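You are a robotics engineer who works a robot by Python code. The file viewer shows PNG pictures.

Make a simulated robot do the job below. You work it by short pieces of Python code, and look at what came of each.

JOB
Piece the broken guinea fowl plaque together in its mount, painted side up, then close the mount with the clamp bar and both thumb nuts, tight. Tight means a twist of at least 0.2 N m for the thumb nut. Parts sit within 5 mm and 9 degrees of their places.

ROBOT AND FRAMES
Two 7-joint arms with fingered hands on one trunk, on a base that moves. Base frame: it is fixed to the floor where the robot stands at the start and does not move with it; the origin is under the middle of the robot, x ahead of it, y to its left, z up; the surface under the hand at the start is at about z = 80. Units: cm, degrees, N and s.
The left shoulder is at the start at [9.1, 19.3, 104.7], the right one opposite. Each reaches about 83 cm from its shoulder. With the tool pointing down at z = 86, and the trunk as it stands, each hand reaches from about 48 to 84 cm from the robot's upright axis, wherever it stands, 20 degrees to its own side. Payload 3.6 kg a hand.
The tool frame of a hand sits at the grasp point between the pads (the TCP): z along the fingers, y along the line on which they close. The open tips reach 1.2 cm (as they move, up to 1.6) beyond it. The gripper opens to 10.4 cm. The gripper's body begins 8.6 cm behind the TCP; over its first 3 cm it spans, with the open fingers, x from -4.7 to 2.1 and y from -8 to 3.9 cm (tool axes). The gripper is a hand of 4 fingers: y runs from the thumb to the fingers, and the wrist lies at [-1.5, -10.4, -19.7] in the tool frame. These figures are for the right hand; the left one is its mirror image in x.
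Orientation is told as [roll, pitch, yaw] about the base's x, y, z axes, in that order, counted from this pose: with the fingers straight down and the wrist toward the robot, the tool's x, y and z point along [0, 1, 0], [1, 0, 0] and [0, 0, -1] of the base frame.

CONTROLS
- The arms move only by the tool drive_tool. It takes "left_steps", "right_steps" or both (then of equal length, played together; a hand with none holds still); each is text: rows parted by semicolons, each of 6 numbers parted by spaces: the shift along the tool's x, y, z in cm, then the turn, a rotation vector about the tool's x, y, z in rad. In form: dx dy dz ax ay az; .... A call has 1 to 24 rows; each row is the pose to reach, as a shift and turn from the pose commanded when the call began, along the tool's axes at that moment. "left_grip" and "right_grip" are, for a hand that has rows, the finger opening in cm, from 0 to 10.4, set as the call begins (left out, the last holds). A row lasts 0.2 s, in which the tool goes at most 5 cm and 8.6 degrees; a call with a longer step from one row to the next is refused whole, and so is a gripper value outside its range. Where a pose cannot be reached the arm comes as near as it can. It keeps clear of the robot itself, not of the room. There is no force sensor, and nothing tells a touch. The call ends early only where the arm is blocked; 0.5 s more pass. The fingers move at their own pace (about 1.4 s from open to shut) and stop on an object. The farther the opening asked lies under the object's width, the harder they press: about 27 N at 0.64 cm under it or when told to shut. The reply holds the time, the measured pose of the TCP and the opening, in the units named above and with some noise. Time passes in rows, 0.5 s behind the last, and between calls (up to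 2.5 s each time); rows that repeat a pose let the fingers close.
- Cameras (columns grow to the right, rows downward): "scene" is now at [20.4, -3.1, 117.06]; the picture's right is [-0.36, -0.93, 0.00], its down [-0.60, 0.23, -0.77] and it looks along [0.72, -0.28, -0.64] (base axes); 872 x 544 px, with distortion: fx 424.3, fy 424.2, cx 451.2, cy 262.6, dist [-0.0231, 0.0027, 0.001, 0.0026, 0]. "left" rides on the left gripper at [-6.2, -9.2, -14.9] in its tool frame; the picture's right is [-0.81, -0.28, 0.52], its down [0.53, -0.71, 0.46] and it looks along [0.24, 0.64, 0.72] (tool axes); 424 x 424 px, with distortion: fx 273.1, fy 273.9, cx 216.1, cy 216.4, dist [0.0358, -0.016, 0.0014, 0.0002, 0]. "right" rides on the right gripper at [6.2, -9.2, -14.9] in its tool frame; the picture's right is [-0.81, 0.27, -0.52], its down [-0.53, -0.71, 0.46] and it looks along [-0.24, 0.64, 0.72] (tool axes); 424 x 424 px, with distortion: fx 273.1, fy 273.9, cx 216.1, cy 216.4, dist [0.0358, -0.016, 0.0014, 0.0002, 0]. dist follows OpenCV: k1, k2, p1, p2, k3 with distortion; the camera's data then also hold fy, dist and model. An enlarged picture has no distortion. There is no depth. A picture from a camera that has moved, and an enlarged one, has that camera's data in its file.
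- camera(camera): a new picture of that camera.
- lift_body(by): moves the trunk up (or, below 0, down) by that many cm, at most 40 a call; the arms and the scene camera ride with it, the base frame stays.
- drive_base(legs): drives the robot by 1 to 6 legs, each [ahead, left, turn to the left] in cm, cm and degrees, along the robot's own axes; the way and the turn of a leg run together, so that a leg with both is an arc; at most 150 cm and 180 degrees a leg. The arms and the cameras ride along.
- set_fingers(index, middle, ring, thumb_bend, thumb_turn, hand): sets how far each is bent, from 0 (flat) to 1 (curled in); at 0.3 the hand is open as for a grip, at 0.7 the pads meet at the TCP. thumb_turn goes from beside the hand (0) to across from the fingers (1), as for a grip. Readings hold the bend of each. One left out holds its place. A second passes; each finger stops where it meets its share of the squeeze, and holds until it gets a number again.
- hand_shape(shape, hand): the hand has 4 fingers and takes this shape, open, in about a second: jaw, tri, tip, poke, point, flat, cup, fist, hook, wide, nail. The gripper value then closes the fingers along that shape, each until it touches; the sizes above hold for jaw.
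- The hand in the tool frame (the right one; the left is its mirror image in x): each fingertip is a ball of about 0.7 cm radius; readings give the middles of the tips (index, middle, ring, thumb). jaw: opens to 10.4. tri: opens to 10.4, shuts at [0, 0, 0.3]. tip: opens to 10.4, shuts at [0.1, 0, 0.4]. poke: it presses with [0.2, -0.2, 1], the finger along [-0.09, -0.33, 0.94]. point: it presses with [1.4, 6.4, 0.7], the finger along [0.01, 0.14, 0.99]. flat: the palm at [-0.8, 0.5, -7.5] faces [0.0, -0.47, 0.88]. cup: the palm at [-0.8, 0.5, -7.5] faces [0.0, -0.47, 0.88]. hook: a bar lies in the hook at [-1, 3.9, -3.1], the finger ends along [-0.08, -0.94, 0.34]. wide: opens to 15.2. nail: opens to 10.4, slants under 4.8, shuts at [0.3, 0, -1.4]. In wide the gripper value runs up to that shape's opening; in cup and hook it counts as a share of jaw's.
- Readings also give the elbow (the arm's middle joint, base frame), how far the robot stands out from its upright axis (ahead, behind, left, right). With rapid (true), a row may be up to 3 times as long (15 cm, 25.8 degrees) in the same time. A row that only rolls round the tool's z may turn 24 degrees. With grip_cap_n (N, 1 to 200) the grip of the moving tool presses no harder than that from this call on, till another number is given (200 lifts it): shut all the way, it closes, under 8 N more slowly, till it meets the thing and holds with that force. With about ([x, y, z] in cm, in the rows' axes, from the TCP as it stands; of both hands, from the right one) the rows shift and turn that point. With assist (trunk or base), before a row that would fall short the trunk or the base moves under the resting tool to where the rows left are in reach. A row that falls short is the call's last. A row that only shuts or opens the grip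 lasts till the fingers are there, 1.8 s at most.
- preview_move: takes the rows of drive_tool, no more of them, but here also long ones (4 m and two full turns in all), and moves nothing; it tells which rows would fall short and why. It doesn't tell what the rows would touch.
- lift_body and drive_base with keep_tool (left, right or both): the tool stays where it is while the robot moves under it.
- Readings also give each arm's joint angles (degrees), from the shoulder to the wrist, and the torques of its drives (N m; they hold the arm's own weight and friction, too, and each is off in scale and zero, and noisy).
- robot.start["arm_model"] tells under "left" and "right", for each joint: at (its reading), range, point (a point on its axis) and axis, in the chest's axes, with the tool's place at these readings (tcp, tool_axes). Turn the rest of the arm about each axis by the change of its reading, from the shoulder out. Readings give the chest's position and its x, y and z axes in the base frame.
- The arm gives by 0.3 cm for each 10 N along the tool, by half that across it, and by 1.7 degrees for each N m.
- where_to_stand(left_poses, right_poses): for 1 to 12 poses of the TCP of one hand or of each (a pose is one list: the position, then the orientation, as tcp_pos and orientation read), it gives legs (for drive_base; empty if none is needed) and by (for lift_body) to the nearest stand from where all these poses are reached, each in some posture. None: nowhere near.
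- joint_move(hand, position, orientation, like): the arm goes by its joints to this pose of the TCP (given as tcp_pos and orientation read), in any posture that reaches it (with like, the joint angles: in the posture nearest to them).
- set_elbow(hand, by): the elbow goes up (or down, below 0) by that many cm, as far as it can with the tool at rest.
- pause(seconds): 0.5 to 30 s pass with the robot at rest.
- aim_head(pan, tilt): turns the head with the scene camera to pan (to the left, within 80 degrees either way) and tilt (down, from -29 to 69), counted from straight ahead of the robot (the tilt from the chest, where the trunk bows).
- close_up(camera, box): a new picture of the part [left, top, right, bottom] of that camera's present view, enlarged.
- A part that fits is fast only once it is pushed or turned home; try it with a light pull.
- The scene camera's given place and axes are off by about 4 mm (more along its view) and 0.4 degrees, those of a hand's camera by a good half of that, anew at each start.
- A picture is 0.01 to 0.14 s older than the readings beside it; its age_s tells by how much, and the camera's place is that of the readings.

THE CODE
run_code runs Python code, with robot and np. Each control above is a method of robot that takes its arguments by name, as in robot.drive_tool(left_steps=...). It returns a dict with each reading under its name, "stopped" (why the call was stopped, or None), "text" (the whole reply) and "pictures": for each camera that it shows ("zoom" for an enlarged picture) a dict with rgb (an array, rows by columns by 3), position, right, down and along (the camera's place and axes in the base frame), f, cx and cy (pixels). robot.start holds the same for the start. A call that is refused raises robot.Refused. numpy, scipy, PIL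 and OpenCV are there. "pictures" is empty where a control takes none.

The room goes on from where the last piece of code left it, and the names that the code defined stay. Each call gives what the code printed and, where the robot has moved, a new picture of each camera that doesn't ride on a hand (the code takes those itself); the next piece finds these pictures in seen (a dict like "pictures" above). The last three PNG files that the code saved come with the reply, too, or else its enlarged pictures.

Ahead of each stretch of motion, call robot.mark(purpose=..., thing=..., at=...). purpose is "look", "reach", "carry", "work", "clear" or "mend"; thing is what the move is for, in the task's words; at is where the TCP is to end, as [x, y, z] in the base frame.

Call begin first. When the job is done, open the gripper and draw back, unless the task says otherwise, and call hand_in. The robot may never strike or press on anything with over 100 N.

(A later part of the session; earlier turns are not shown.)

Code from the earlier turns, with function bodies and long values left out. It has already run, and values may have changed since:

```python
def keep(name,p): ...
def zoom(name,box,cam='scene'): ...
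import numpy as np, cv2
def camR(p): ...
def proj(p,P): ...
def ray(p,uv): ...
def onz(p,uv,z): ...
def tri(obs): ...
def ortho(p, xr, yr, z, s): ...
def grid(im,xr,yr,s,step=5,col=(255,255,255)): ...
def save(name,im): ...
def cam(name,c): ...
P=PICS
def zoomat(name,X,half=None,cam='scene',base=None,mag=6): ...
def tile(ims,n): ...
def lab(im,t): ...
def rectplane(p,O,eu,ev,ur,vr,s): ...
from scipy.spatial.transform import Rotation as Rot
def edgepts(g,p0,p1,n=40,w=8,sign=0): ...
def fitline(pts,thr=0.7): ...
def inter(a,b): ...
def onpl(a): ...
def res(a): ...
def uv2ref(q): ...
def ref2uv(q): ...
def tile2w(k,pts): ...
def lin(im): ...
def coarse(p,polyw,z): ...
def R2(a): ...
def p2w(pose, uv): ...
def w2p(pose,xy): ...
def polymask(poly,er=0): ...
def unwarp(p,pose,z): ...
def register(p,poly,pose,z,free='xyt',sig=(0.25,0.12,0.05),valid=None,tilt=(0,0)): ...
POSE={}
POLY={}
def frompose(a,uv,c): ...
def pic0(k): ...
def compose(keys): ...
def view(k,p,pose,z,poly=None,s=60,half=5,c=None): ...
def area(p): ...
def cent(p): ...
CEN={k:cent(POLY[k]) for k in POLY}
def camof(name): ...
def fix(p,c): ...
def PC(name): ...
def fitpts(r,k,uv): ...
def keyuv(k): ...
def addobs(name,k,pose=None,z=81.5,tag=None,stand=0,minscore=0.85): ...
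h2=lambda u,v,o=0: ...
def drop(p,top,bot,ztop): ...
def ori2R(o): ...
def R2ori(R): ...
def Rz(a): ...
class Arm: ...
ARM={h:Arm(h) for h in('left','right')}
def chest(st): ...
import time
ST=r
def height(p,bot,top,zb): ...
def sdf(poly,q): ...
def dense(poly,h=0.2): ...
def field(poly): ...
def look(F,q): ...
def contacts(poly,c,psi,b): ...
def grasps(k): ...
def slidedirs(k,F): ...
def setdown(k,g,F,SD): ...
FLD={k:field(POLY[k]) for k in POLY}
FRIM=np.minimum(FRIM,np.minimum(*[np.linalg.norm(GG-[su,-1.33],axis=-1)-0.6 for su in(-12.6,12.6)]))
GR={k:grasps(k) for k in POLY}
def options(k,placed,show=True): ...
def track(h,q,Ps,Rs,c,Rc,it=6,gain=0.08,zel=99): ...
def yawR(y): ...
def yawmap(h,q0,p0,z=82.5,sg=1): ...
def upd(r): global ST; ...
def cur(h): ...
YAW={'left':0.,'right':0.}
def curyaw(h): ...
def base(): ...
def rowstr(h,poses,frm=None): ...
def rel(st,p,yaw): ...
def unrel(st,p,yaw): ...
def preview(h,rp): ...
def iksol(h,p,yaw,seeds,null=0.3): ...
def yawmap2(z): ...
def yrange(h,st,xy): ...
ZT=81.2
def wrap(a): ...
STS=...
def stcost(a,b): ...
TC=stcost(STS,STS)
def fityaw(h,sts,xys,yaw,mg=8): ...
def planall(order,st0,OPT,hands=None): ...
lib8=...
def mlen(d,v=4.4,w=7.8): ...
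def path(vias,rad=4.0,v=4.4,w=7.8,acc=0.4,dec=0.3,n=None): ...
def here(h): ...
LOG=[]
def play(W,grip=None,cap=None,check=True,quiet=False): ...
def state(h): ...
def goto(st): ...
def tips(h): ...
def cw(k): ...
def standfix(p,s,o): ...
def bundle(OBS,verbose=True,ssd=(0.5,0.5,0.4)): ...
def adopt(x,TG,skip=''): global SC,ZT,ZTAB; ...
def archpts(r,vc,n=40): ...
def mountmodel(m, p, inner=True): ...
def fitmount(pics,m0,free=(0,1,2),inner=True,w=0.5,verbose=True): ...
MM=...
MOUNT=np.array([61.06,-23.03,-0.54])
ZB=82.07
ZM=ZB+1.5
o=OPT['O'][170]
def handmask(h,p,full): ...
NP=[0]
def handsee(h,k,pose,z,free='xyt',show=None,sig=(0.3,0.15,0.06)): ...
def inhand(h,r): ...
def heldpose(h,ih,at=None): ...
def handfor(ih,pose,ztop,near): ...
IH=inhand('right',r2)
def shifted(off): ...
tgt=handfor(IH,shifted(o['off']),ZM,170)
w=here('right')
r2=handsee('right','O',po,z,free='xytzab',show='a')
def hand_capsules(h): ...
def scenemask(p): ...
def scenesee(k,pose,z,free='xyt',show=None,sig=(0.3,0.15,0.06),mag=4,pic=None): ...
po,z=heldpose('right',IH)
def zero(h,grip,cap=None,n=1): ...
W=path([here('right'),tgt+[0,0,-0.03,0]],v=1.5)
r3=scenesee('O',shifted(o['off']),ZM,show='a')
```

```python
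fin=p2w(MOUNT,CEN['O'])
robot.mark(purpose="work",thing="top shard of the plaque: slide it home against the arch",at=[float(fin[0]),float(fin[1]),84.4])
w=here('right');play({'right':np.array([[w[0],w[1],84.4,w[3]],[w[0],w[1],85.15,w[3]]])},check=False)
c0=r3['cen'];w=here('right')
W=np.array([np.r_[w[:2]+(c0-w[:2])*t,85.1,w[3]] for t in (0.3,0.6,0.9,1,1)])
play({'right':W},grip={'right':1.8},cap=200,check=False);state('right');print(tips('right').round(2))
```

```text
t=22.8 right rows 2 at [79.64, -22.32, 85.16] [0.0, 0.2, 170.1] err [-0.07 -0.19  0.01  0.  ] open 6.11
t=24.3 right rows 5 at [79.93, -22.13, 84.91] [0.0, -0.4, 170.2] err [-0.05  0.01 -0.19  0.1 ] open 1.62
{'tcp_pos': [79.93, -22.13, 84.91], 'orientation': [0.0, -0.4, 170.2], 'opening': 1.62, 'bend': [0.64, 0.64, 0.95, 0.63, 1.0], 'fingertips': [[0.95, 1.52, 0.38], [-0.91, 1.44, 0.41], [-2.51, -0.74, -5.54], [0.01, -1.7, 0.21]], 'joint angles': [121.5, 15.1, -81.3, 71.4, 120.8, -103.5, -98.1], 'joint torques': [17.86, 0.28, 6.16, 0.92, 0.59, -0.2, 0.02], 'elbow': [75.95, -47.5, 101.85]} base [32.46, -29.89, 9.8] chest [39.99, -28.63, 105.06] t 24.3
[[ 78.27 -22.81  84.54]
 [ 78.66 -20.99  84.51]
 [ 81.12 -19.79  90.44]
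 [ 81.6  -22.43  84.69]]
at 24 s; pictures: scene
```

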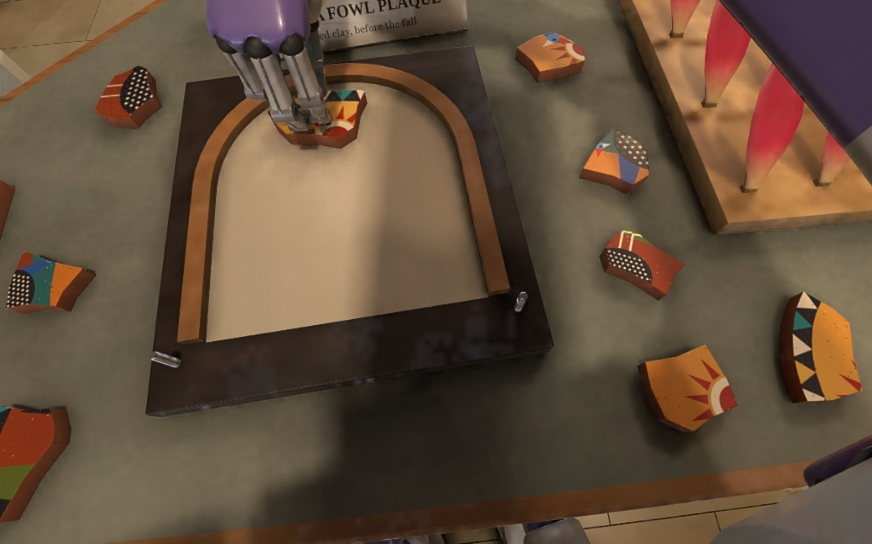

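```python
r3=scenesee('O',r3['pose'],ZM);c0=r3['cen'];d=fin-c0;dth=MOUNT[2]-r3['pose'][2];print(d,dth)
w=here('right');zp=84.3
W=np.array([[w[0],w[1],84.55,w[3]],[w[0],w[1],zp,w[3]]]+[[w[0]+d[0]*t,w[1]+d[1]*t,zp,w[3]+dth*t] for t in (0.1,0.3,0.55,0.8,0.95,1)])
play({'right':W},check=False);state('right');print(tips('right').round(2))
r4=scenesee('O',MOUNT,ZM,show='a');print(fin)
```

```text
scene O: cen [ 79.97 -22.14] th -1.48 z 83.57 tilt [0. 0.] score 0.929 seen 0.42
[ 2.42593045 -0.18175693] 0.9446772107683292
t=26.2 right rows 8 at [82.24, -22.36, 84.78] [0.0, -0.2, 171.2] err [-0.12 -0.05  0.48  0.06] open 1.62
{'tcp_pos': [82.24, -22.36, 84.78], 'orientation': [0.0, -0.2, 171.2], 'opening': 1.62, 'bend': [0.64, 0.63, 0.95, 0.64, 1.0], 'fingertips': [[0.95, 1.52, 0.38], [-0.87, 1.57, 0.41], [-2.51, -0.74, -5.54], [0.02, -1.69, 0.29]], 'joint angles': [121.7, 12.4, -81.2, 63.3, 118.9, -106.8, -103.8], 'joint torques': [16.08, 0.64, 3.78, 0.27, -0.86, 0.32, -0.14], 'elbow': [76.04, -45.86, 102.08]} base [32.46, -29.89, 9.8] chest [39.94, -28.58, 105.24] t 26.2
[[ 80.59 -23.07  84.41]
 [ 80.82 -21.26  84.38]
 [ 83.37 -20.    90.32]
 [ 83.91 -22.64  84.48]]
scene O: cen [ 81.65 -22.39] th 11.94 z 83.57 tilt [0. 0.] score 0.543 seen 0.39
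[ 82.40080158 -22.32491031]
at 26 s; pictures: scene, a.png
```

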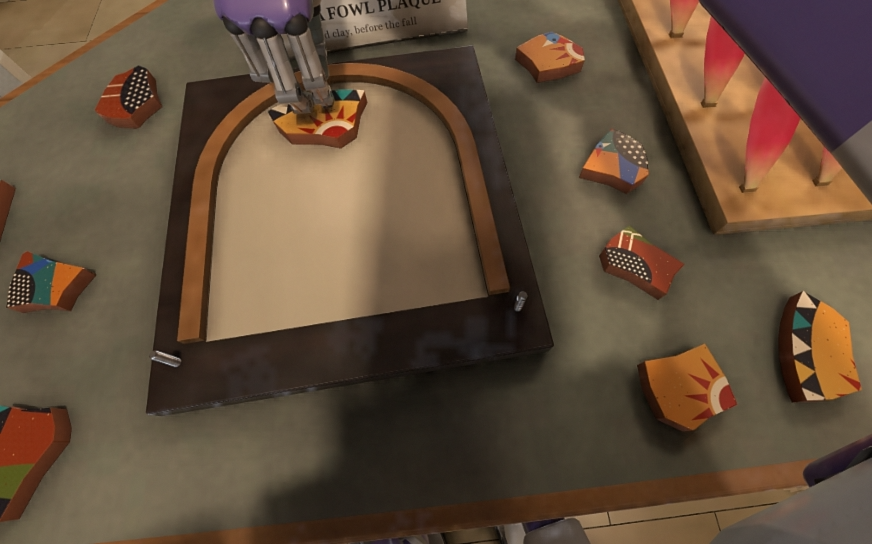

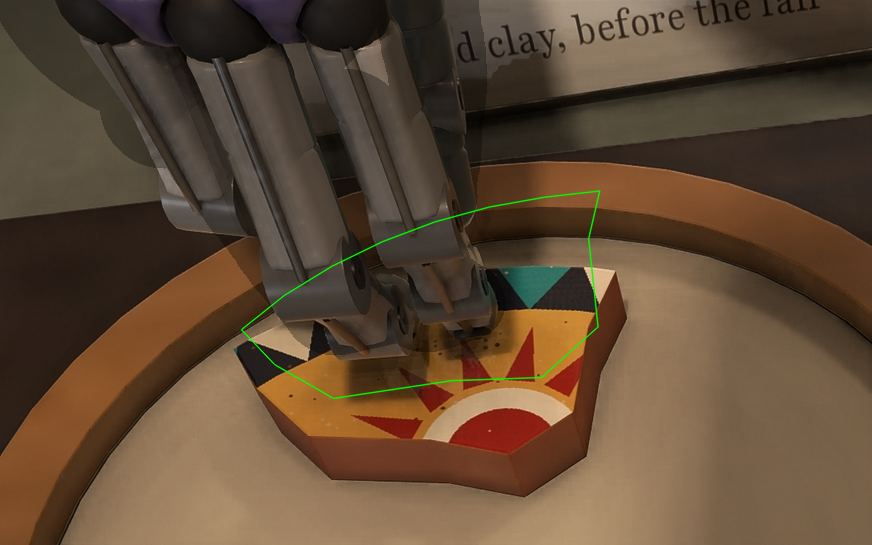

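```python
r4=scenesee('O',r3['pose'],ZM)
def wrench(h,s0,s1):
    q=np.radians(s1[h+'_joint angles']);p,R,pts,J=ARM[h].jac(q);J=J[0].copy();J[:3]*=0.3;Rc=np.array(s1['chest axes']).T
    dt=np.array(s1[h+'_joint torques'])-np.array(s0[h+'_joint torques']);wt=1/np.array([.6,.6,.4,.3,.08,.08,.05])
    F=np.linalg.lstsq(J[:3].T*wt[:,None],-dt*wt,rcond=None)[0];return Rc@F
print('force on hand',wrench('right',LOG[-2],LOG[-1]).round(1))
def toolR(q): return yawR(q[3])@Rot.from_euler('x',q[4] if len(q)>4 else 0,degrees=True).as_matrix()
lib8=lib8.replace("(q[:3],yawR(q[3]))","(q[:3],toolR(q))").replace("(here(h)-w[-1])","(here(h)-w[-1,:4])").replace("np.abs(d[...,3])/w)","np.linalg.norm(d[...,3:],axis=-1)/w)").replace("for j in range(4)],1)","for j in range(V.shape[1])],1)").replace("LOG=[]\n","")
exec(lib8);open('lib8.py','w').write(lib8)
def here5(h):
    R=cur(h)[1];return np.r_[here(h),np.degrees(np.arcsin(-R[2,1]))]
def tcpfor(Pw,Pt,yaw,tilt): return np.r_[np.array(Pw)-toolR([0,0,0,yaw,tilt])@np.array(Pt),yaw,tilt]
def backoff(poly,q,d,r=0.72):
    """slide the ball centre q along d till it touches poly (coming from behind)"""
    ts=np.arange(-8,4,0.01);s=sdf(poly,q+ts[:,None]*d)-r;i=np.argmax(s<0);return q+ts[i]*d
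def twopush(k,d,sep,b=0.0,r=0.72):
    """two balls sep apart, touching shard k from behind (push dir d, plaque coords), centroid midway"""
    n=np.array([d[1],-d[0]]);hw=sep/2
    for _ in range(8):
        a=backoff(POLY[k],CEN[k]+(b-hw)*n,d,r);c=backoff(POLY[k],CEN[k]+(b+hw)*n,d,r);hw*=(sep/np.linalg.norm(c-a))**0.7
    return a,c
po=r4['pose'];dw=fin-r4['cen'];dp=w2p(np.r_[0,0,po[2]],dw);dp/=np.linalg.norm(dp)
a,c=twopush('O',dp,1.76);print(dp,a,c)
e=c-a;psi=np.degrees(np.arctan2(e[1],e[0]))+180;print(psi)
mid=(a+c)/2;PT=np.array([0,3.75,0.41]);tl=8
A0=tcpfor([*p2w(po,mid-0.45*dp),ZB+1.0],PT,psi+po[2],tl);A1=tcpfor([*p2w(MOUNT,mid-0.3*dp),ZB+1.0],PT,psi+MOUNT[2],tl);print(A0,A1)
w=here5('right')
W=np.vstack([path([w,w+[-0.3,0,0.9,0,0],A0+[0.3,0,1.8,0,0],A0],rad=0.8,v=1.5,w=4),path([A0,A1],v=0.8,acc=0.5,dec=0.35)]);print(W.round(2))
```

```text
scene O: cen [ 80.02 -22.15] th -1.62 z 83.57 tilt [0. 0.] score 0.860 seen 0.74
force on hand [-3.9  0.1  8.1]
[0.04311433 0.99907015] [-1.89135066 18.37254242] [-0.21708339 17.82985289]
162.0406477217752
[ 79.70713888 -23.1111248   83.99790904 160.41971153   8.        ] [ 82.25524303 -23.29502745  83.99790904 161.50064772   8.        ]
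[[ 8.2050e+01 -2.2360e+01  8.5310e+01  1.7113e+02 -1.5000e-01]
 [ 8.1520e+01 -2.2520e+01  8.5710e+01  1.6888e+02  1.5600e+00]
 [ 8.0990e+01 -2.2730e+01  8.5740e+01  1.6588e+02  3.8400e+00]
 [ 8.0450e+01 -2.2940e+01  8.5770e+01  1.6288e+02  6.1300e+00]
 [ 7.9930e+01 -2.3110e+01  8.5250e+01  1.6049e+02  7.9500e+00]
 [ 7.9780e+01 -2.3110e+01  8.4420e+01  1.6042e+02  8.0000e+00]
 [ 7.9710e+01 -2.3110e+01  8.4000e+01  1.6042e+02  8.0000e+00]
 [ 8.0070e+01 -2.3140e+01  8.4000e+01  1.6057e+02  8.0000e+00]
 [ 8.0780e+01 -2.3190e+01  8.4000e+01  1.6088e+02  8.0000e+00]
 [ 8.1500e+01 -2.3240e+01  8.4000e+01  1.6118e+02  8.0000e+00]
 [ 8.2000e+01 -2.3280e+01  8.4000e+01  1.6139e+02  8.0000e+00]
 [ 8.2260e+01 -2.3300e+01  8.4000e+01  1.6150e+02  8.0000e+00]]
at 26 s; pictures: 146_zoom.png
```

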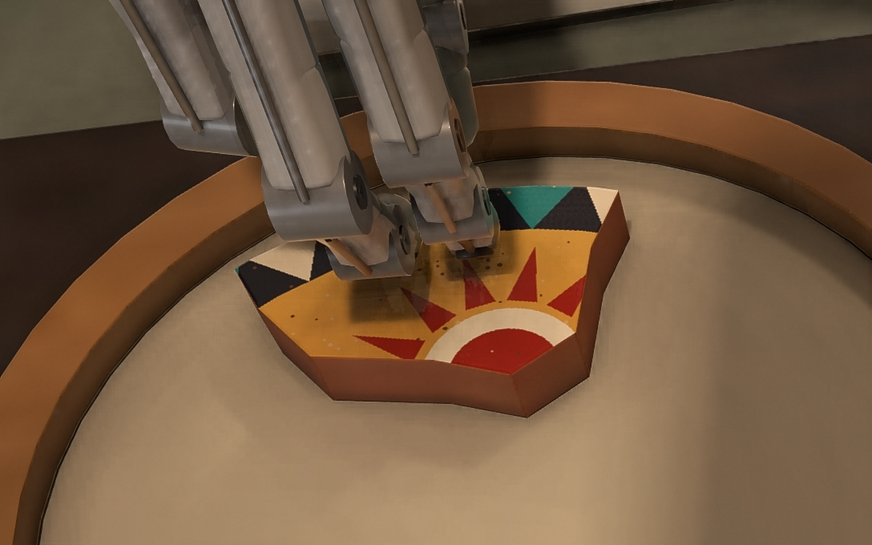

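```python
CMD={}
lib10=r'''
def ref(h,al=0.6):
    """best estimate of the commanded pose, as a 5-vector"""
    m=here5(h)
    if CMD.get(h) is None: return m
    c=CMD[h];d=m-c;d[3]=wrap(d[3]);return c+al*d
def play(W,grip=None,cap=None,check=True,al=0.6,quiet=False):
    W={h:(np.c_[w,np.zeros(len(w))] if np.shape(w)[1]==4 else np.array(w)) for h,w in W.items()}
    n=max(len(w) for w in W.values());W={h:np.vstack([w]+[w[-1:]]*(n-len(w))) for h,w in W.items()}
    nc=int(np.ceil(n/24));cuts=np.round(np.linspace(0,n,nc+1)).astype(int)
    def frm(h,al):
        e=ref(h,al);R=toolR(e);Rm=cur(h)[1];roll=Rot.from_matrix(R.T@Rm).as_rotvec()[1]
        return e[:3],R@Rot.from_rotvec([0,roll*al*0.7,0]).as_matrix()
    if check:
        for h,w in W.items():
            ii=np.unique(np.round(np.linspace(0,n-1,min(n,24))).astype(int))
            t=robot.preview_move(**{h+'_steps':rowstr(h,[(q[:3],toolR(q)) for q in w[ii]],frm(h,al))})['text']
            if 'every row is in reach' not in t: raise RuntimeError(h+': '+t)
    for a,b in zip(cuts[:-1],cuts[1:]):
        kw={}
        for h,w in W.items():
            kw[h+'_steps']=rowstr(h,[(q[:3],toolR(q)) for q in w[a:b]],frm(h,al if a==0 else 0))
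            if grip and h in grip and a==0: kw[h+'_grip']=float(grip[h])
        if cap is not None and a==0: kw['grip_cap_n']=cap
        r=upd(robot.drive_tool(**kw));LOG.append(r)
        for h,w in W.items(): YAW[h]=w[b-1,3]-base()[2];CMD[h]=w[b-1].copy()
        if r.get('stopped'):
            for h in W: CMD[h]=None
            raise RuntimeError(r['stopped'])
    if not quiet:
        for h,w in W.items(): print(f"t={r['time']} {h} rows {n} at",here5(h).round(2),'err',(here5(h)-w[-1]).round(2),'open',r[h+'_opening'])
    return r
_goto=goto
def goto(st):
    r=_goto(st);CMD.clear();return r
'''
exec(lib10);open('lib10.py','w').write(lib10)
CMD['right']=np.array([82.36,-22.31,84.38,171.14,0])
robot.mark(purpose="mend",thing="top shard of the plaque: push it home from its edge",at=[float(v) for v in A1[:3]])
play({'right':W},grip={'right':6.1},al=0);state('right');print(tips('right').round(2))
r4=scenesee('O',shifted(-0.3*dp),ZM,show='a');print(fin)
```

```text
t=29.0 right rows 12 at [ 82.32 -23.15  84.1  161.4    7.9 ] err [ 0.06  0.15  0.1  -0.1  -0.1 ] open 6.0
{'tcp_pos': [82.32, -23.15, 84.1], 'orientation': [0.2, 7.9, 161.4], 'opening': 6.0, 'bend': [0.46, 0.47, 0.95, 0.48, 1.0], 'fingertips': [[0.84, 3.9, 0.34], [-0.79, 3.77, 0.4], [-2.51, -0.74, -5.54], [-0.03, -3.82, 0.35]], 'joint angles': [122.2, 18.8, -82.1, 76.2, 114.2, -97.5, -91.3], 'joint torques': [18.37, 0.55, 6.34, 0.82, 0.45, -0.06, 0.01], 'elbow': [76.12, -49.65, 102.52]} base [32.46, -29.89, 9.8] chest [39.88, -28.66, 105.18] t 29.0
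[[ 78.43 -22.73  83.23]
 [ 79.08 -21.23  83.18]
 [ 83.1  -20.74  89.68]
 [ 85.96 -24.34  84.28]]
scene O: cen [ 82.16 -22.36] th -1.59 z 83.57 tilt [0. 0.] score 0.916 seen 0.50
[ 82.40080158 -22.32491031]
at 29 s; pictures: scene, a.png
```

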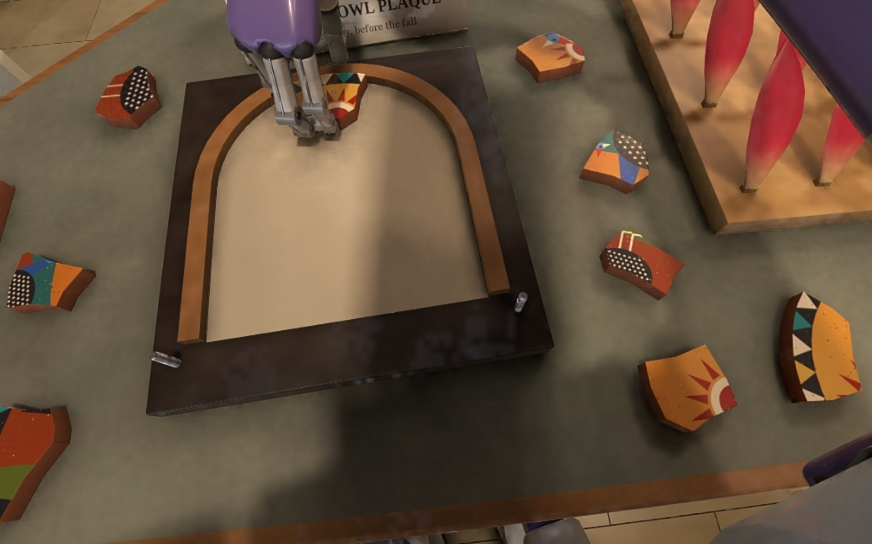

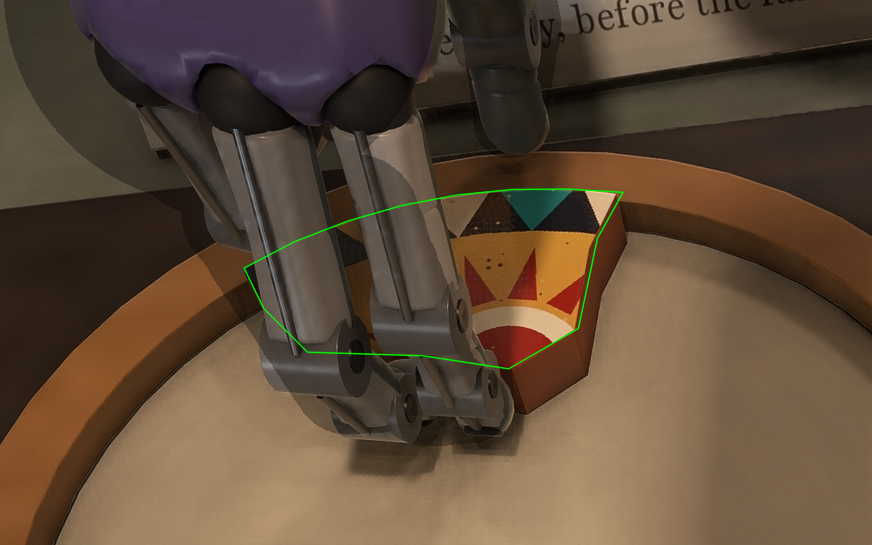

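```python
def rigid(w,c0,c1,dth):
    q=np.array(w,float);q[:2]=c1+R2(dth)@(q[:2]-c0);q[3]+=dth;return q
AIM=np.array([0,0.07])
w=CMD['right'];fin=p2w(MOUNT,CEN['O']+[0,0.1])
e=rigid(w,r4['cen'],fin,MOUNT[2]-r4['pose'][2])
robot.mark(purpose="work",thing="top shard of the plaque: push it home against the arch",at=[float(v) for v in e[:3]])
play({'right':np.array([(w+e)/2,e])},al=0,check=False)
r4=scenesee('O',MOUNT,ZM,show='a');m=fitmount([PC(r4['name'])],MM,inner=False)
def err(k,r,M=None):
    M=MOUNT if M is None else M;return np.r_[w2p(M,r['cen'])-CEN[k],wrap(r['pose'][2]-M[2])].round(2)
print(err('O',r4))
```

```text
t=29.6 right rows 2 at [ 82.69 -23.34  84.16 162.3    7.9 ] err [ 0.07 -0.08  0.16 -0.26 -0.1 ] open 6.0
scene O: cen [ 82.45 -22.4 ] th -0.81 z 83.57 tilt [0. 0.] score 0.950 seen 0.45
mount [ 61.062 -23.022  -0.54   82.076   0.888  10.535  12.121  13.386  -0.142] n 21 med 0.009
[ 0.07  0.05 -0.27]
at 30 s; pictures: scene, a.png
```

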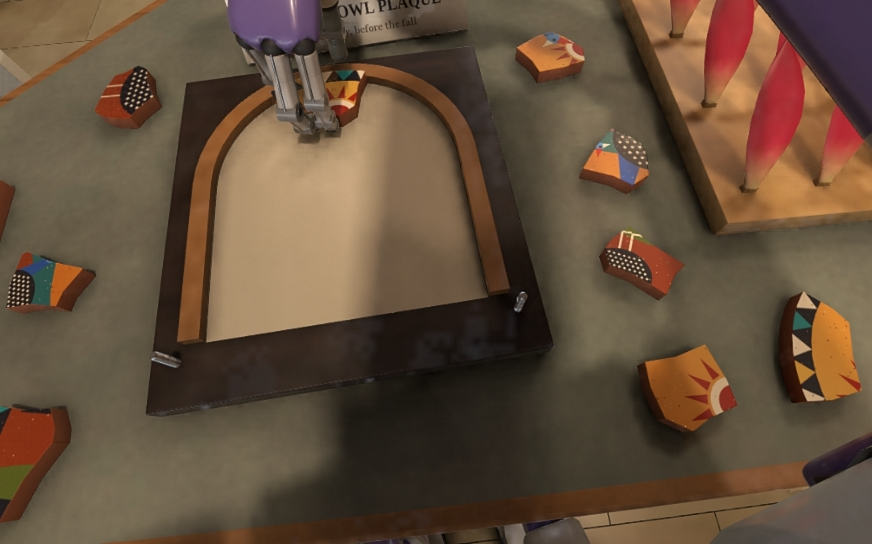

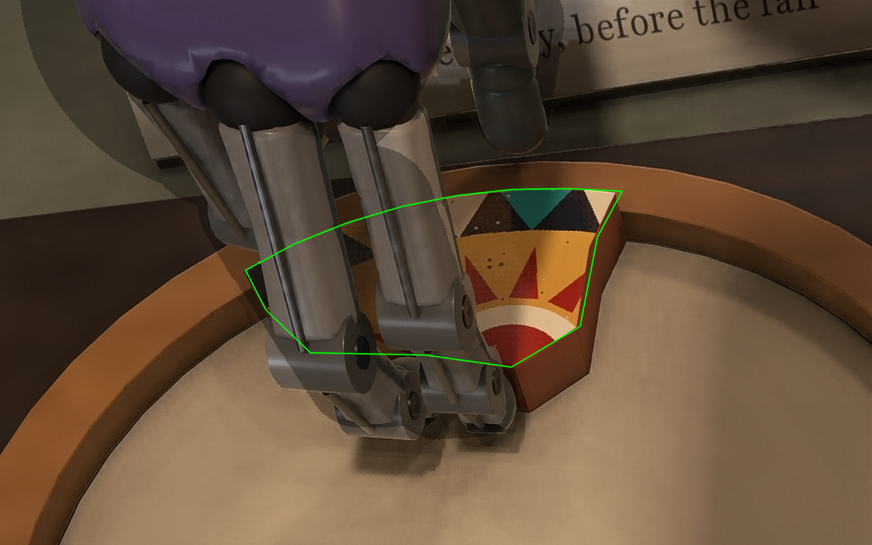

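```python
PLACED={'O':r4['pose']}
po_={}
for k,n in (('O','r2_O'),('P','r2_P'),('Q','r2_Q'),('G','s3_G'),('J','s3_J'),('K','s3_K')):
    po_[k]=view(k,PC(n),register(PC(n),POLY[k],POSE[k],ZT,sig=(0.1,0.05))['pose'],ZT,POLY[k])
save('a',tile(list(po_.values()),3))
```

```text
at 30 s; pictures: a.png
```

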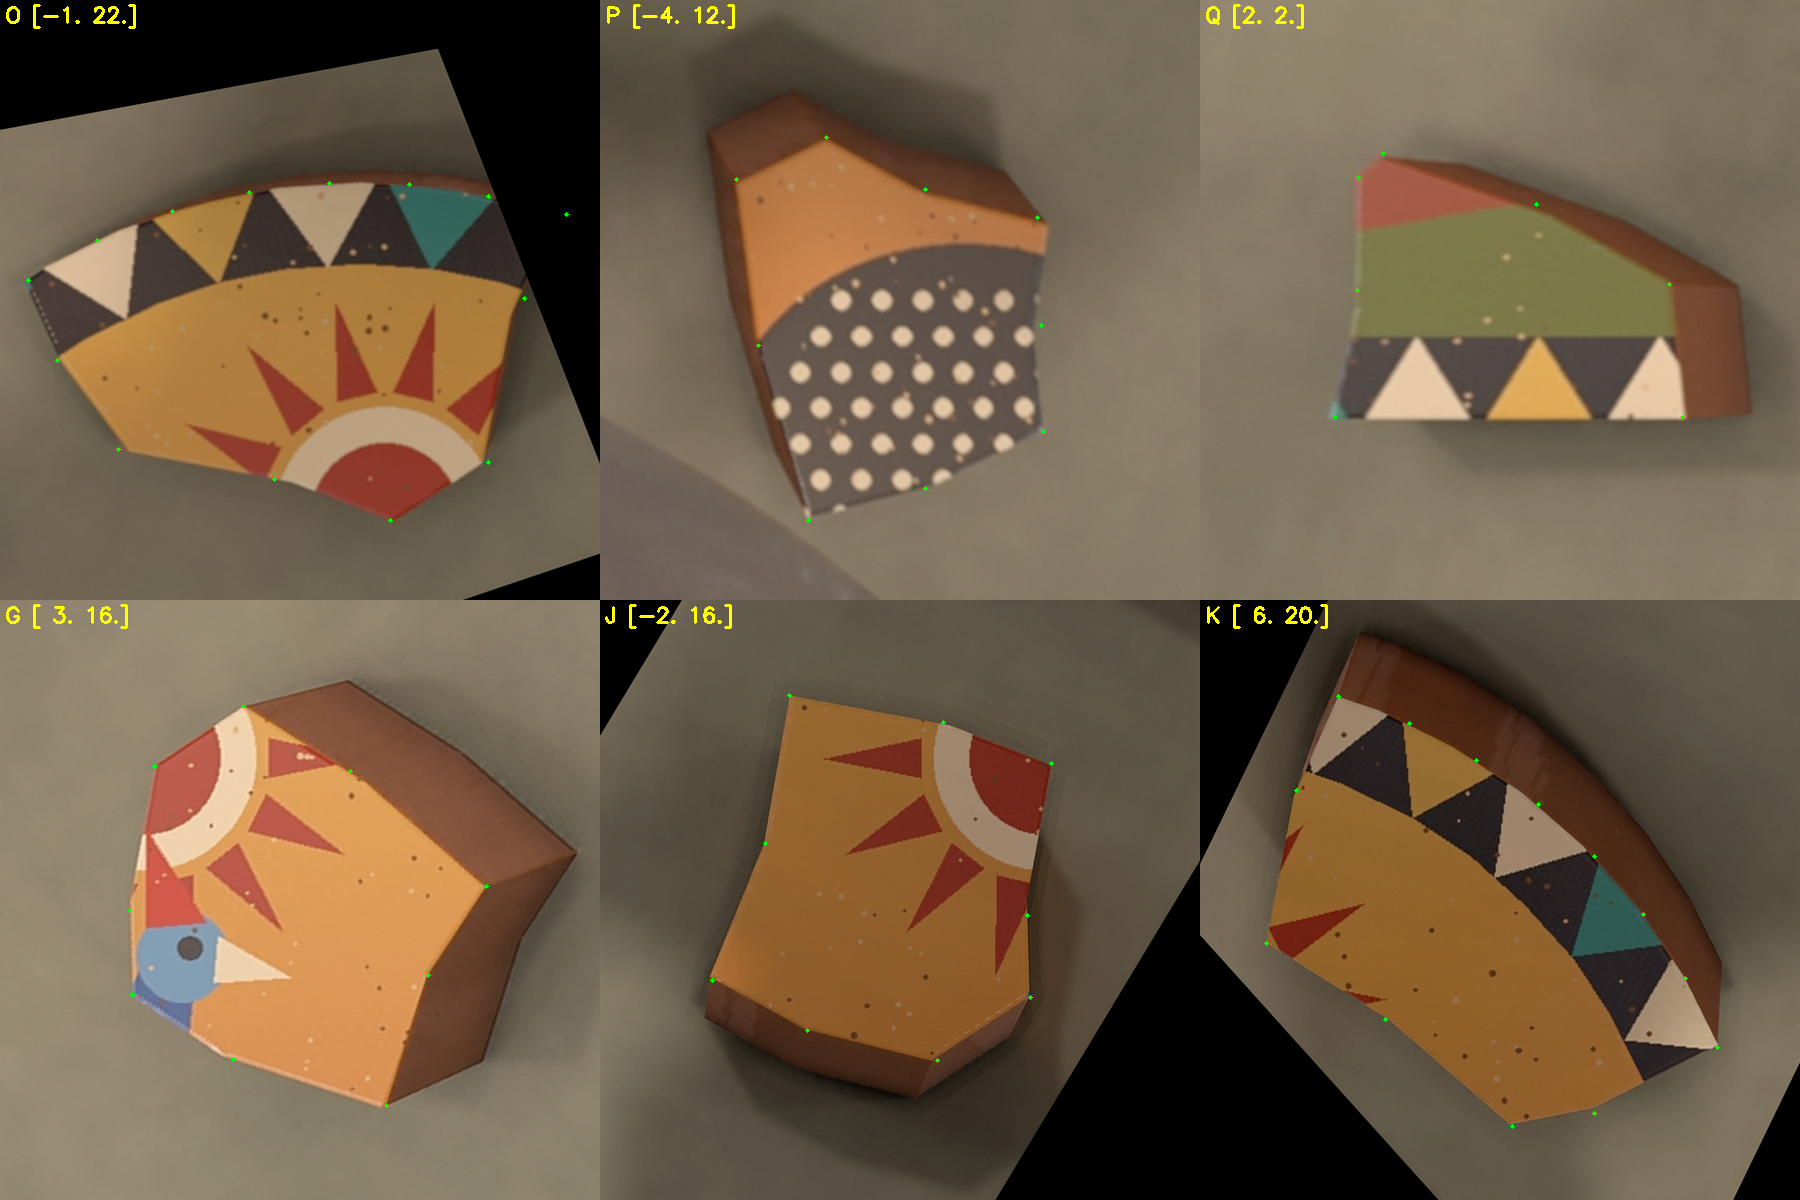

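```python
def mv(k,c,o,old,new):
    f=lambda t:np.array([c[0]-5+(t[0]-o[0])/60,c[1]+5-(t[1]-o[1])/60]);i=np.linalg.norm(POLY[k]-f(old),axis=1).argmin();POLY[k][i]=f(new)
for a,b in (((118,449),(128,450)),((57,360),(59,356)),((488,462),(484,460)),((524,298),(518,298)),((566,214),(560,213)),((28,280),(30,284))): mv('O',(-1,22),(0,0),a,b)
for a,b in (((1037,217),(1046,226)),((1041,325),(1035,330)),((925,189),(925,193)),((808,520),(808,516)),((826,137),(826,141)),((1043,431),(1041,428))): mv('P',(-4,12),(600,0),a,b)
for a,b in (((1335,417),(1332,417)),((1383,154),(1381,158)),((1536,204),(1532,207)),((1682,417),(1685,417))): mv('Q',(2,2),(1200,0),a,b)
for k in 'OPQ': FLD[k]=field(POLY[k]);GR[k]=grasps(k);print(k,cent(POLY[k])-CEN[k])
lib11=r'''
def nrm(poly,q):
    g=sdf(poly,q+np.array([[.01,0],[-.01,0],[0,.01],[0,-.01]]));g=np.array([g[0]-g[1],g[2]-g[3]]);return -g/np.linalg.norm(g)
def backoff(poly,q,d,r=0.72):
    ts=np.arange(-7,2,0.1);s=sdf(poly,q+ts[:,None]*d)-r;i=np.argmax(s<0)
    if i==0: return None
    return q+(ts[i-1]+0.1*s[i-1]/(s[i-1]-s[i]))*d
def twopush(k,d,sep,b=0.0,r=0.72):
    n=np.array([d[1],-d[0]]);hw=sep/2
    for _ in range(6):
        a=backoff(POLY[k],CEN[k]+(b-hw)*n,d,r);c=backoff(POLY[k],CEN[k]+(b+hw)*n,d,r)
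        if a is None or c is None: return None
        hw*=(sep/np.linalg.norm(c-a))**0.8
    return a,c
def cross2(a,b): return a[...,0]*b[...,1]-a[...,1]*b[...,0]
def pushq(k,d,a,c):
    na,nc=nrm(POLY[k],a),nrm(POLY[k],c);pa,pc=a+0.72*na-CEN[k],c+0.72*nc-CEN[k]
    A=np.array([[1,0,1,0],[0,1,0,1],[-pa[1],pa[0],-pc[1],pc[0]]]);f0=np.linalg.pinv(A)@np.r_[d,0];nv=np.linalg.svd(A)[2][-1]
    f=f0+np.linspace(-1,1,81)[:,None]*nv;an=np.maximum(np.abs(np.arctan2(cross2(na,f[:,:2]),f[:,:2]@na)),np.abs(np.arctan2(cross2(nc,f[:,2:]),f[:,2:]@nc)))
    return np.degrees(an.min()),abs(cross2(d,pa-pc))
PUSHC={}
def pushes(k,da):
    if (k,da) in PUSHC: return PUSHC[k,da]
    d=np.array([-np.sin(np.radians(da)),np.cos(np.radians(da))]);out=[]
    t=backoff(POLY[k],CEN[k],d);n=nrm(POLY[k],t);t2=backoff(POLY[k],CEN[k]-0.72*(n-d*(n@d)),d);n2=nrm(POLY[k],t2);an=np.degrees(np.arccos(np.clip(min(n@d,n2@d),-1,1)))
    if an<22: out.append(dict(type='thumb',pts=np.array([t2]),psi=da,an=an,base=0))
    for sep in (1.7,2.6,3.2,3.8):
        for b in (-0.3,0,0.3):
            r=twopush(k,d,sep,b)
            if r is None or abs(np.linalg.norm(r[1]-r[0])-sep)>0.05: continue
            a,c=r;an,bs=pushq(k,d,a,c);e=np.degrees(np.arctan2(*(c-a)[::-1]))
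            if an>24 or bs<1.2: continue
            bs-=abs(b)*2
            if sep==1.7: out.append(dict(type='fingers',pts=np.array([a,c]),psi=wrap(e+180),an=an,base=bs))
            else:
                s=np.sqrt(sep**2-0.72)/2;sk=np.degrees(np.arctan2(0.85,2*s))
                out.append(dict(type='sideL',pts=np.array([a,c]),psi=wrap(e-90-sk),an=an,base=bs,s=s))
                out.append(dict(type='sideR',pts=np.array([a,c]),psi=wrap(e+90+sk),an=an,base=bs,s=s))
    PUSHC[k,da]=out;return out
def pushclear(pu,d,L,F):
    pts=pu['pts']
    if pu['type'][:4]=='side':
        a=np.array([-np.sin(np.radians(pu['psi'])),np.cos(np.radians(pu['psi']))]);sg=np.sign((pts-pts.mean(0))@a)[:,None]
        fi=pts[1] if pu['type']=='sideL' else pts[0];bk=np.array([a[1],-a[0]]);bk=bk*np.sign(bk@d)
        pts=np.concatenate([pts,pts+0.5*sg*a,[fi+1.7*bk,fi+1.7*bk+0.5*a]])
    return look(F,pts[None]+np.arange(0,L+0.6,0.2)[:,None,None]*d).min()-0.72
OC={}
def options(k,placed,show=False):
    near=tuple(sorted(j for j in placed if look(FLD[j],dense(POLY[k],0.5)).min()<5))
    if (k,near) not in OC:
        F=FRIM
        for j in near: F=np.minimum(F,FLD[j])
        SD=slidedirs(k,F);res={};good={}
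        for da,(d,L,cl) in SD.items():
            ok=np.r_[[False]*6,np.minimum.accumulate(cl[6:])>0.04]&(cl>0.3)&(cl[:6].min()>min(cl[0],0.05)-0.03)&(CEN[k][1]+L*d[1]>-2.3)
            if ok.any(): good[da]=(d,L,ok,cl,[pu for pu in pushes(k,da) if pushclear(pu,d,3,F)>0.15])
        for g in GR[k]:
            if g['ang']>17.5 or not good: continue
            sg=np.array([-1,1,1])[:,None];fp=np.concatenate([g['tips']+sg*g['a']*e for e in (0,.4,.8)])
            c0=g['cost']+max(0,g['ang']-12)*0.25+max(0,g['w']-6.5)*0.7
            for da,(d,L,ok,cl,pus) in good.items():
                fc=look(F,fp[None]+L[:,None,None]*d).min(1)-0.72;okk=ok&(fc>0.22)
                if not okk.any(): continue
                i=np.argmax(okk);tight=0.6*np.clip(0.25-cl[10],0,1)/0.25
                cands=[]
                if fc[:i+1].min()>0.15: cands.append((0,None))
                for pu in pus:
                    dp=abs(wrap(pu['psi']-g['psi']))
                    if pu['type']=='thumb': cands.append((1.3+0.45*L[i]+pu['an']/25+max(0,dp-35)/40,pu))
                    else: cands.append((1.3+0.2*L[i]+pu['an']/25+1.2/pu['base']+dp/60+(0 if pu['type']=='fingers' and dp<25 else 0.3),pu))
                if not cands: continue
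                c1,pu=min(cands,key=lambda t:t[0]);tot=c0+c1+tight
                if g['psi'] not in res or tot<res[g['psi']]['tot']: res[g['psi']]=dict(g,L=L[i],da=da,off=d*L[i],push=pu,tot=tot)
        OC[k,near]=res
    res=OC[k,near]
    if show:
        for p,o in sorted(res.items(),key=lambda t:t[1]['tot'])[:show]:
            pu=o['push'];print(f"  {k} psi {p} tot {o['tot']:.1f} ang {o['ang']:.0f} w {o['w']:.1f} L {o['L']:.1f}@{o['da']}",'direct' if pu is None else f"{pu['type']} psi {pu['psi']:.0f} an {pu['an']:.0f} base {pu['base']:.1f}")
    return res
'''
exec(lib11);open('lib11.py','w').write(lib11)
t0=time.time()
for od in ('OMKJGNPCHDFEIBLAQ','OKMJPCGHNDEFIBALQ'):
    print(od)
    for i,k in enumerate(od):
        if i: 
            r=options(k,od[:i],2 if od[1]=='M' else 1)
            if not r: print('  none',k)
print(time.time()-t0)
```

```text
O [-0.01343049  0.009166  ]
P [-0.01603943 -0.00784423]
Q [ 0.00398896 -0.03914831]
OMKJGNPCHDFEIBLAQ
  M psi 65 tot 4.2 ang 5 w 5.0 L 3.7@20 thumb psi 20 an 4 base 0.0
  M psi -110 tot 4.3 ang 5 w 5.1 L 4.2@15 sideL psi -89 an 2 base 1.8
  K psi 140 tot 4.6 ang 4 w 4.4 L 3.1@-5 sideR psi 74 an 5 base 3.0
  K psi -30 tot 4.9 ang 8 w 4.4 L 4.2@10 thumb psi 10 an 4 base 0.0
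  J psi -15 tot 3.1 ang 3 w 5.4 L 2.9@15 thumb psi 15 an 4 base 0.0
  J psi 170 tot 3.3 ang 3 w 5.5 L 4.0@55 sideR psi 168 an 2 base 3.2
  G psi 140 tot 3.9 ang 8 w 5.0 L 3.8@20 sideR psi 131 an 1 base 2.2
  G psi 145 tot 4.0 ang 6 w 5.1 L 4.2@20 sideR psi 131 an 1 base 2.2
  N psi -170 tot 4.2 ang 6 w 5.9 L 2.9@-5 fingers psi -176 an 6 base 1.2
  N psi 10 tot 4.3 ang 7 w 6.0 L 3.6@-5 thumb psi -5 an 16 base 0.0
  P psi -90 tot 0.8 ang 8 w 4.7 L 1.2@-50 direct
  P psi 95 tot 1.1 ang 11 w 4.7 L 1.2@-50 direct
  C psi -175 tot 4.5 ang 7 w 7.5 L 3.0@5 fingers psi -175 an 2 base 1.5
  C psi -180 tot 4.8 ang 6 w 7.5 L 3.0@5 fingers psi -175 an 2 base 1.5
  H psi 155 tot 4.1 ang 10 w 4.9 L 3.0@20 sideR psi 152 an 4 base 1.8
  H psi -140 tot 4.2 ang 9 w 5.2 L 2.5@40 fingers psi -131 an 10 base 1.7
  D psi -30 tot 3.7 ang 11 w 5.1 L 2.7@-20 thumb psi -20 an 1 base 0.0
  D psi -115 tot 4.2 ang 10 w 3.6 L 3.7@-5 sideL psi -113 an 2 base 3.5
  F psi 175 tot 3.5 ang 3 w 6.0 L 2.5@-5 fingers psi 171 an 1 base 1.6
  F psi 170 tot 3.6 ang 8 w 6.0 L 2.5@-5 fingers psi 171 an 1 base 1.6
  E psi -110 tot 3.4 ang 8 w 6.6 L 2.4@-10 sideL psi -114 an 1 base 3.7
  E psi -115 tot 3.4 ang 7 w 6.6 L 2.7@-10 sideL psi -114 an 1 base 3.7
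  I psi 75 tot 3.6 ang 8 w 5.6 L 3.7@-5 sideR psi 78 an 1 base 3.3
  I psi 70 tot 3.7 ang 5 w 5.6 L 4.3@-5 sideR psi 78 an 1 base 3.3
  B psi 0 tot 3.4 ang 5 w 7.0 L 2.4@5 thumb psi 5 an 5 base 0.0
  B psi 5 tot 3.4 ang 5 w 7.0 L 2.4@5 thumb psi 5 an 5 base 0.0
  L psi -5 tot 3.1 ang 5 w 4.8 L 2.4@-5 thumb psi -5 an 5 base 0.0
  L psi 0 tot 3.4 ang 7 w 4.8 L 2.4@-5 thumb psi -5 an 5 base 0.0
  A psi -5 tot 3.1 ang 7 w 4.5 L 2.5@0 thumb psi 0 an 0 base 0.0
  A psi -100 tot 3.1 ang 0 w 5.5 L 3.3@0 sideL psi -103 an 0 base 3.8
  Q psi 90 tot 3.9 ang 7 w 5.4 L 3.6@0 sideR psi 103 an 0 base 3.8
  Q psi 170 tot 4.2 ang 10 w 3.7 L 3.1@0 fingers psi -180 an 0 base 1.7
OKMJPCGHNDEFIBALQ
  K psi 140 tot 4.6 ang 4 w 4.4 L 3.1@-5 sideR psi 74 an 5 base 3.0
  M psi 65 tot 4.2 ang 5 w 5.0 L 3.7@20 thumb psi 20 an 4 base 0.0
  J psi -15 tot 3.1 ang 3 w 5.4 L 2.9@15 thumb psi 15 an 4 base 0.0
  P psi -90 tot 0.8 ang 8 w 4.7 L 1.2@-50 direct
  C psi -175 tot 4.5 ang 7 w 7.5 L 3.0@5 fingers psi -175 an 2 base 1.5
  G psi 140 tot 3.9 ang 8 w 5.0 L 3.8@20 sideR psi 131 an 1 base 2.2
  H psi 155 tot 3.9 ang 10 w 4.9 L 3.8@35 sideR psi 152 an 4 base 3.2
  N psi -170 tot 4.2 ang 6 w 5.9 L 2.9@-5 fingers psi -176 an 6 base 1.2
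  D psi -30 tot 3.7 ang 11 w 5.1 L 2.7@-20 thumb psi -20 an 1 base 0.0
  E psi -110 tot 3.4 ang 8 w 6.6 L 2.4@-10 sideL psi -114 an 1 base 3.7
  F psi 175 tot 3.5 ang 3 w 6.0 L 2.5@-5 fingers psi 171 an 1 base 1.6
  I psi 75 tot 3.6 ang 8 w 5.6 L 3.7@-5 sideR psi 78 an 1 base 3.3
  B psi 0 tot 3.4 ang 5 w 7.0 L 2.4@5 thumb psi 5 an 5 base 0.0
  A psi -5 tot 3.1 ang 7 w 4.5 L 2.5@0 thumb psi 0 an 0 base 0.0
  L psi -5 tot 3.1 ang 5 w 4.8 L 2.4@-5 thumb psi -5 an 5 base 0.0
  Q psi 90 tot 3.9 ang 7 w 5.4 L 3.6@0 sideR psi 103 an 0 base 3.8
13.20063328742981
at 30 s; pictures: none, as the robot has not moved
```

```python
PRE={'M':'O','K':'O','J':'OM','G':'OKJ','N':'KG','C':'M','P':'MJ','H':'JG','D':'HN','F':'N','E':'PH','I':'D','B':'C','L':'F','A':'E','Q':'I'}
STS0=np.array([(x,y,t) for x in (4,11,18,24,28,32) for y in np.arange(-70,6,5) for t in (-15,0,15) if x<=24 or -55<=y<=-5],float)
def pushyaw(o):
    pu=o['push']
    if pu is None: return o['psi']
    d=wrap(pu['psi']-o['psi'])
    return o['psi']+(d if pu['type']!='thumb' else np.sign(d)*max(0,abs(d)-35))
YC={}
def yr(h,xy):
    key=(h,round(xy[0]*2),round(xy[1]*2))
    if key not in YC: YC[key]=yrange(h,STS,xy)
    return YC[key]
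def fityaw(h,xys,yaw,dy=0,mg=8):
    lo=np.max([yr(h,q)[0] for q in xys],0)+mg-min(dy,0);hi=np.min([yr(h,q)[1] for q in xys],0)-mg-max(dy,0)
    mid=(lo+hi)/2;y=yaw+360*np.round((mid-yaw)/360);ok=(y>=lo)&(y<=hi)
    return y,np.where(ok,(np.abs(y-STS[:,2]-(10 if h=='right' else -10))/130)**2+0.3*np.exp(-np.minimum(y-lo,hi-y).clip(0)/10),np.inf)
def step(k,opts,Va):
    best=np.full(len(STS),np.inf);info=[None]*len(STS);mn=min(o['tot'] for o in opts.values())
    for h in ('right','left'):
        for psi,o in opts.items():
            if o['tot']>mn+3: continue
            y1,c1=fityaw(h,[p2w(POSE[k],o['g'])],psi+POSE[k][2]);y2,c2=fityaw(h,[p2w(MOUNT,o['g']+o['off']),p2w(MOUNT,CEN[k])],psi+MOUNT[2],pushyaw(o)-psi)
            i1=np.where(np.isfinite(c1))[0];i2=np.where(np.isfinite(c2))[0]
            if len(i1)==0 or len(i2)==0: continue
            M=(Va+c1)[i1,None]+TC[np.ix_(i1,i2)]+c2[None,i2]+o['tot']+np.abs((y2-STS[:,2])[None,i2]-(y1-STS[:,2])[i1,None])/180
            ii=M.argmin(0);mm=M[ii,np.arange(len(i2))]
            for jj in np.where(mm<best[i2])[0]:
                j=i2[jj];best[j]=mm[jj];info[j]=(k,h,o,i1[ii[jj]],y1[i1[ii[jj]]],y2[j])
    return best,info
def search(placed,st0,beam=14,order=None):
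    global STS,TC
    STS=np.vstack([[st0],STS0]);TC=stcost(STS,STS);YC.clear()
    V=np.full(len(STS),np.inf);V[0]=0;layer={frozenset(placed):(V,[[] for _ in STS])}
    for n in range(len(placed),17):
        nx={}
        for s,(V,H) in layer.items():
            M=V[:,None]+TC;Ba=M.argmin(0);Va=M.min(0)
            for k in PRE:
                if k in s or not set(PRE[k])<=s or (order and order[n-len(placed)]!=k): continue
                op=options(k,s)
                if not op: continue
                s2=s|{k}
                if not order and any(j not in s2 and set(PRE[j])<=s2 and not options(j,s2) for j in PRE): continue
                b,info=step(k,op,Va)
                if s2 not in nx: nx[s2]=(np.full(len(STS),np.inf),[None]*len(STS))
                V2,H2=nx[s2]
                for j in np.where(b<V2)[0]: V2[j]=b[j];H2[j]=H[Ba[info[j][3]]]+[info[j]+(j,)]
        layer=dict(sorted(nx.items(),key=lambda t:t[1][0].min())[:beam])
    V,H=list(layer.values())[0];j=V.argmin();print('cost',V[j]);out=[]
    for k,h,o,i,y1,y2,j in H[j]:
        a,b=STS[i],STS[j];pu=o['push'];out.append(dict(k=k,h=h,o=o,s1=a,s2=b,y1=y1,y2=y2))
        print(k,h,'pick',a.round(0),round(y1),rel(a,np.r_[p2w(POSE[k],o['g']),0],y1)[0][:2].round(0),'place',b.round(0),round(y2),rel(b,np.r_[p2w(MOUNT,o['g']+o['off']),0],y2)[0][:2].round(0),f"psi {o['psi']} ang {o['ang']:.0f} w {o['w']:.1f} L {o['L']:.1f}@{o['da']}",'direct' if pu is None else f"{pu['type']} {pu['psi']:.0f} an {pu['an']:.0f} base {pu['base']:.1f}")
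    return out
t0=time.time();PLAN=search('O',base(),beam=12);print(time.time()-t0)
```

```text
cost 97.71001004272162
K right pick [ 11. -30.  15.] 76 [ 33. -37.] place [ 11. -30.  15.] -31 [ 64. -16.] psi -30 ang 8 w 4.4 L 4.2@10 thumb 10 an 4 base 0.0
M right pick [ 11. -30.  15.] -42 [ 30. -61.] place [ 11. -30.  15.] 64 [65. -5.] psi 65 ang 5 w 5.0 L 3.7@20 thumb 20 an 4 base 0.0
J left pick [ 11. -50.  15.] -84 [41. -7.] place [ 28. -45.  15.] -16 [51. 10.] psi -15 ang 3 w 5.4 L 2.9@15 thumb 15 an 4 base 0.0
G right pick [ 28. -45.  15.] 6 [ 56. -16.] place [ 28. -45.  15.] 139 [48.  6.] psi 140 ang 8 w 5.0 L 3.8@20 sideR 131 an 1 base 2.2
N right pick [ 28. -45.  15.] 92 [ 28. -52.] place [ 28. -45.  15.] 9 [45.  3.] psi 10 ang 7 w 6.0 L 3.6@-5 thumb -5 an 16 base 0.0
C left pick [ 28. -45.  15.] 95 [61. 40.] place [ 28. -45.  15.] -86 [45. 17.] psi -85 ang 7 w 4.1 L 5.3@25 sideL -78 an 3 base 3.1
P right pick [ 28. -45.  15.] -28 [ 53. -65.] place [ 32. -35.  15.] 199 [41.  5.] psi -160 ang 4 w 5.9 L 2.6@20 fingers -157 an 1 base 1.5
H right pick [ 24. -30.  15.] 146 [ 42. -30.] place [ 24. -30.  15.] -26 [45. -6.] psi -25 ang 4 w 5.2 L 2.8@5 thumb 5 an 11 base 0.0
D left pick [ 24. -30.  15.] -109 [51. 19.] place [ 24. -30.  15.] -31 [43. -8.] psi -30 ang 11 w 5.1 L 2.7@-20 thumb -20 an 1 base 0.0
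E right pick [ 24. -30.  15.] 10 [69. 10.] place [ 24. -30.  15.] 104 [43. -2.] psi 105 ang 13 w 6.6 L 1.9@-10 sideR 92 an 1 base 3.7
F right pick [ 24. -30.  15.] 7 [ 73. -36.] place [ 11. -25.  15.] 4 [ 51. -21.] psi 5 ang 6 w 6.0 L 2.6@-5 thumb -5 an 5 base 0.0
B left pick [ 11. -25.  15.] -14 [50. 14.] place [ 11. -25.  15.] -1 [52. -4.] psi 0 ang 5 w 7.0 L 2.4@5 thumb 5 an 5 base 0.0
I right pick [ 11. -25.  15.] 131 [ 44. -34.] place [ 11. -25.  15.] -21 [ 51. -15.] psi -20 ang 9 w 3.3 L 2.4@-10 thumb -10 an 19 base 0.0
A left pick [ 11. -25.  15.] -70 [62. 22.] place [ 11. -25.  15.] 74 [ 50. -10.] psi 75 ang 5 w 5.4 L 2.7@50 thumb 50 an 7 base 0.0
L right pick [ 11. -25.  15.] -42 [ 26. -51.] place [ 24. -50.  15.] -1 [41.  9.] psi 0 ang 7 w 4.8 L 2.4@-5 thumb -5 an 5 base 0.0
Q right pick [ 24. -50.  15.] 6 [ 64. -52.] place [ 24. -50.  15.] 89 [41. 15.] psi 90 ang 7 w 5.4 L 3.6@0 sideR 103 an 0 base 3.8
51.89703845977783
at 30 s; pictures: none, as the robot has not moved
```

```python
def showpush(k,das):
    for da in das:
        for pu in pushes(k,da):
            if pu['type']!='sideX' and pu['an']<16 and (pu['base']>1.4 or pu['type']=='thumb'): print(k,da,pu['type'],f"psi {pu['psi']:.0f} an {pu['an']:.0f} base {pu['base']:.1f}",pu['pts'].round(1).tolist())
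showpush('K',(10,))
w=CMD['right'];e=np.r_[w[0]-4,w[1]-3,90,w[3]-30,0]
robot.mark(purpose="clear",thing="top shard of the plaque",at=[float(v) for v in e[:3]])
play({'right':path([w,w+[-0.35,0,0.3,0,0],w+[-0.5,0,3,0,0],e],rad=[0.3,2])},al=0)
S2=np.array([11,-30,15.]);oK=options('K','O')[-30];g=p2w(POSE['K'],oK['g'])
robot.mark(purpose="reach",thing="upper right shard of the plaque",at=[float(g[0]),float(g[1]),81.3])
goto(S2);upd(robot.aim_head(pan=-8,tilt=47));state('right')
cam('s4','scene');zoom('s4_m',[280,110,620,322]);m=fitmount([PC('s4_m')],MM)
r=scenesee('O',MOUNT,ZM);print(err('O',r))
for k in 'KJ': r=scenesee(k,POSE[k],ZT);print(cw(k).round(2),POSE[k][2])
save('a',P['s4_m']['rgb'])
```

```text
K 10 thumb psi 10 an 4 base 0.0 [[6.3, 15.5]]
K 10 sideL psi -118 an 10 base 2.7 [[4.3, 16.9], [8.0, 15.9]]
K 10 sideR psi 87 an 10 base 2.7 [[4.3, 16.9], [8.0, 15.9]]
t=31.3 right rows 7 at [ 7.882e+01 -2.618e+01  9.000e+01  1.326e+02  1.000e-01] err [0.2  0.08 0.   0.04 0.1 ] open 6.0
base [10.8, -29.8, 15.1] t 33.3 chest [18.33, -28.07, 105.17]
{'tcp_pos': [56.55, -22.12, 90.13], 'orientation': [-0.2, 0.1, 137.5], 'opening': 6.0, 'bend': [0.46, 0.47, 0.95, 0.48, 1.0], 'fingertips': [[0.84, 3.9, 0.34], [-0.79, 3.77, 0.4], [-2.51, -0.74, -5.54], [-0.03, -3.82, 0.35]], 'joint angles': [124.7, 35.6, -77.7, 95.5, 122.5, -83.6, -61.1], 'joint torques': [15.82, 0.2, 7.14, 0.26, 0.59, 0.21, -0.01], 'elbow': [55.17, -54.6, 103.87]} base [10.75, -29.8, 15.1] chest [18.31, -28.06, 105.17] t 34.5
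mount [ 61.099 -23.     -0.504  82.076   0.888  10.535  12.121  13.386  -0.142] n 138 med 0.011
not seen
Traceback (most recent call last):
  File "code55", line 14, in <module>
    r=scenesee('O',MOUNT,ZM);print(err('O',r))
                                   ~~~^^^^^^^
  File "code51", line 11, in err
    M=MOUNT if M is None else M;return np.r_[w2p(M,r['cen'])-CEN[k],wrap(r['pose'][2]-M[2])].round(2)
                                                   ~^^^^^^^
TypeError: 'NoneType' object is not subscriptable
at 34 s; pictures: scene, 161_zoom.png, 163_zoom.png
```

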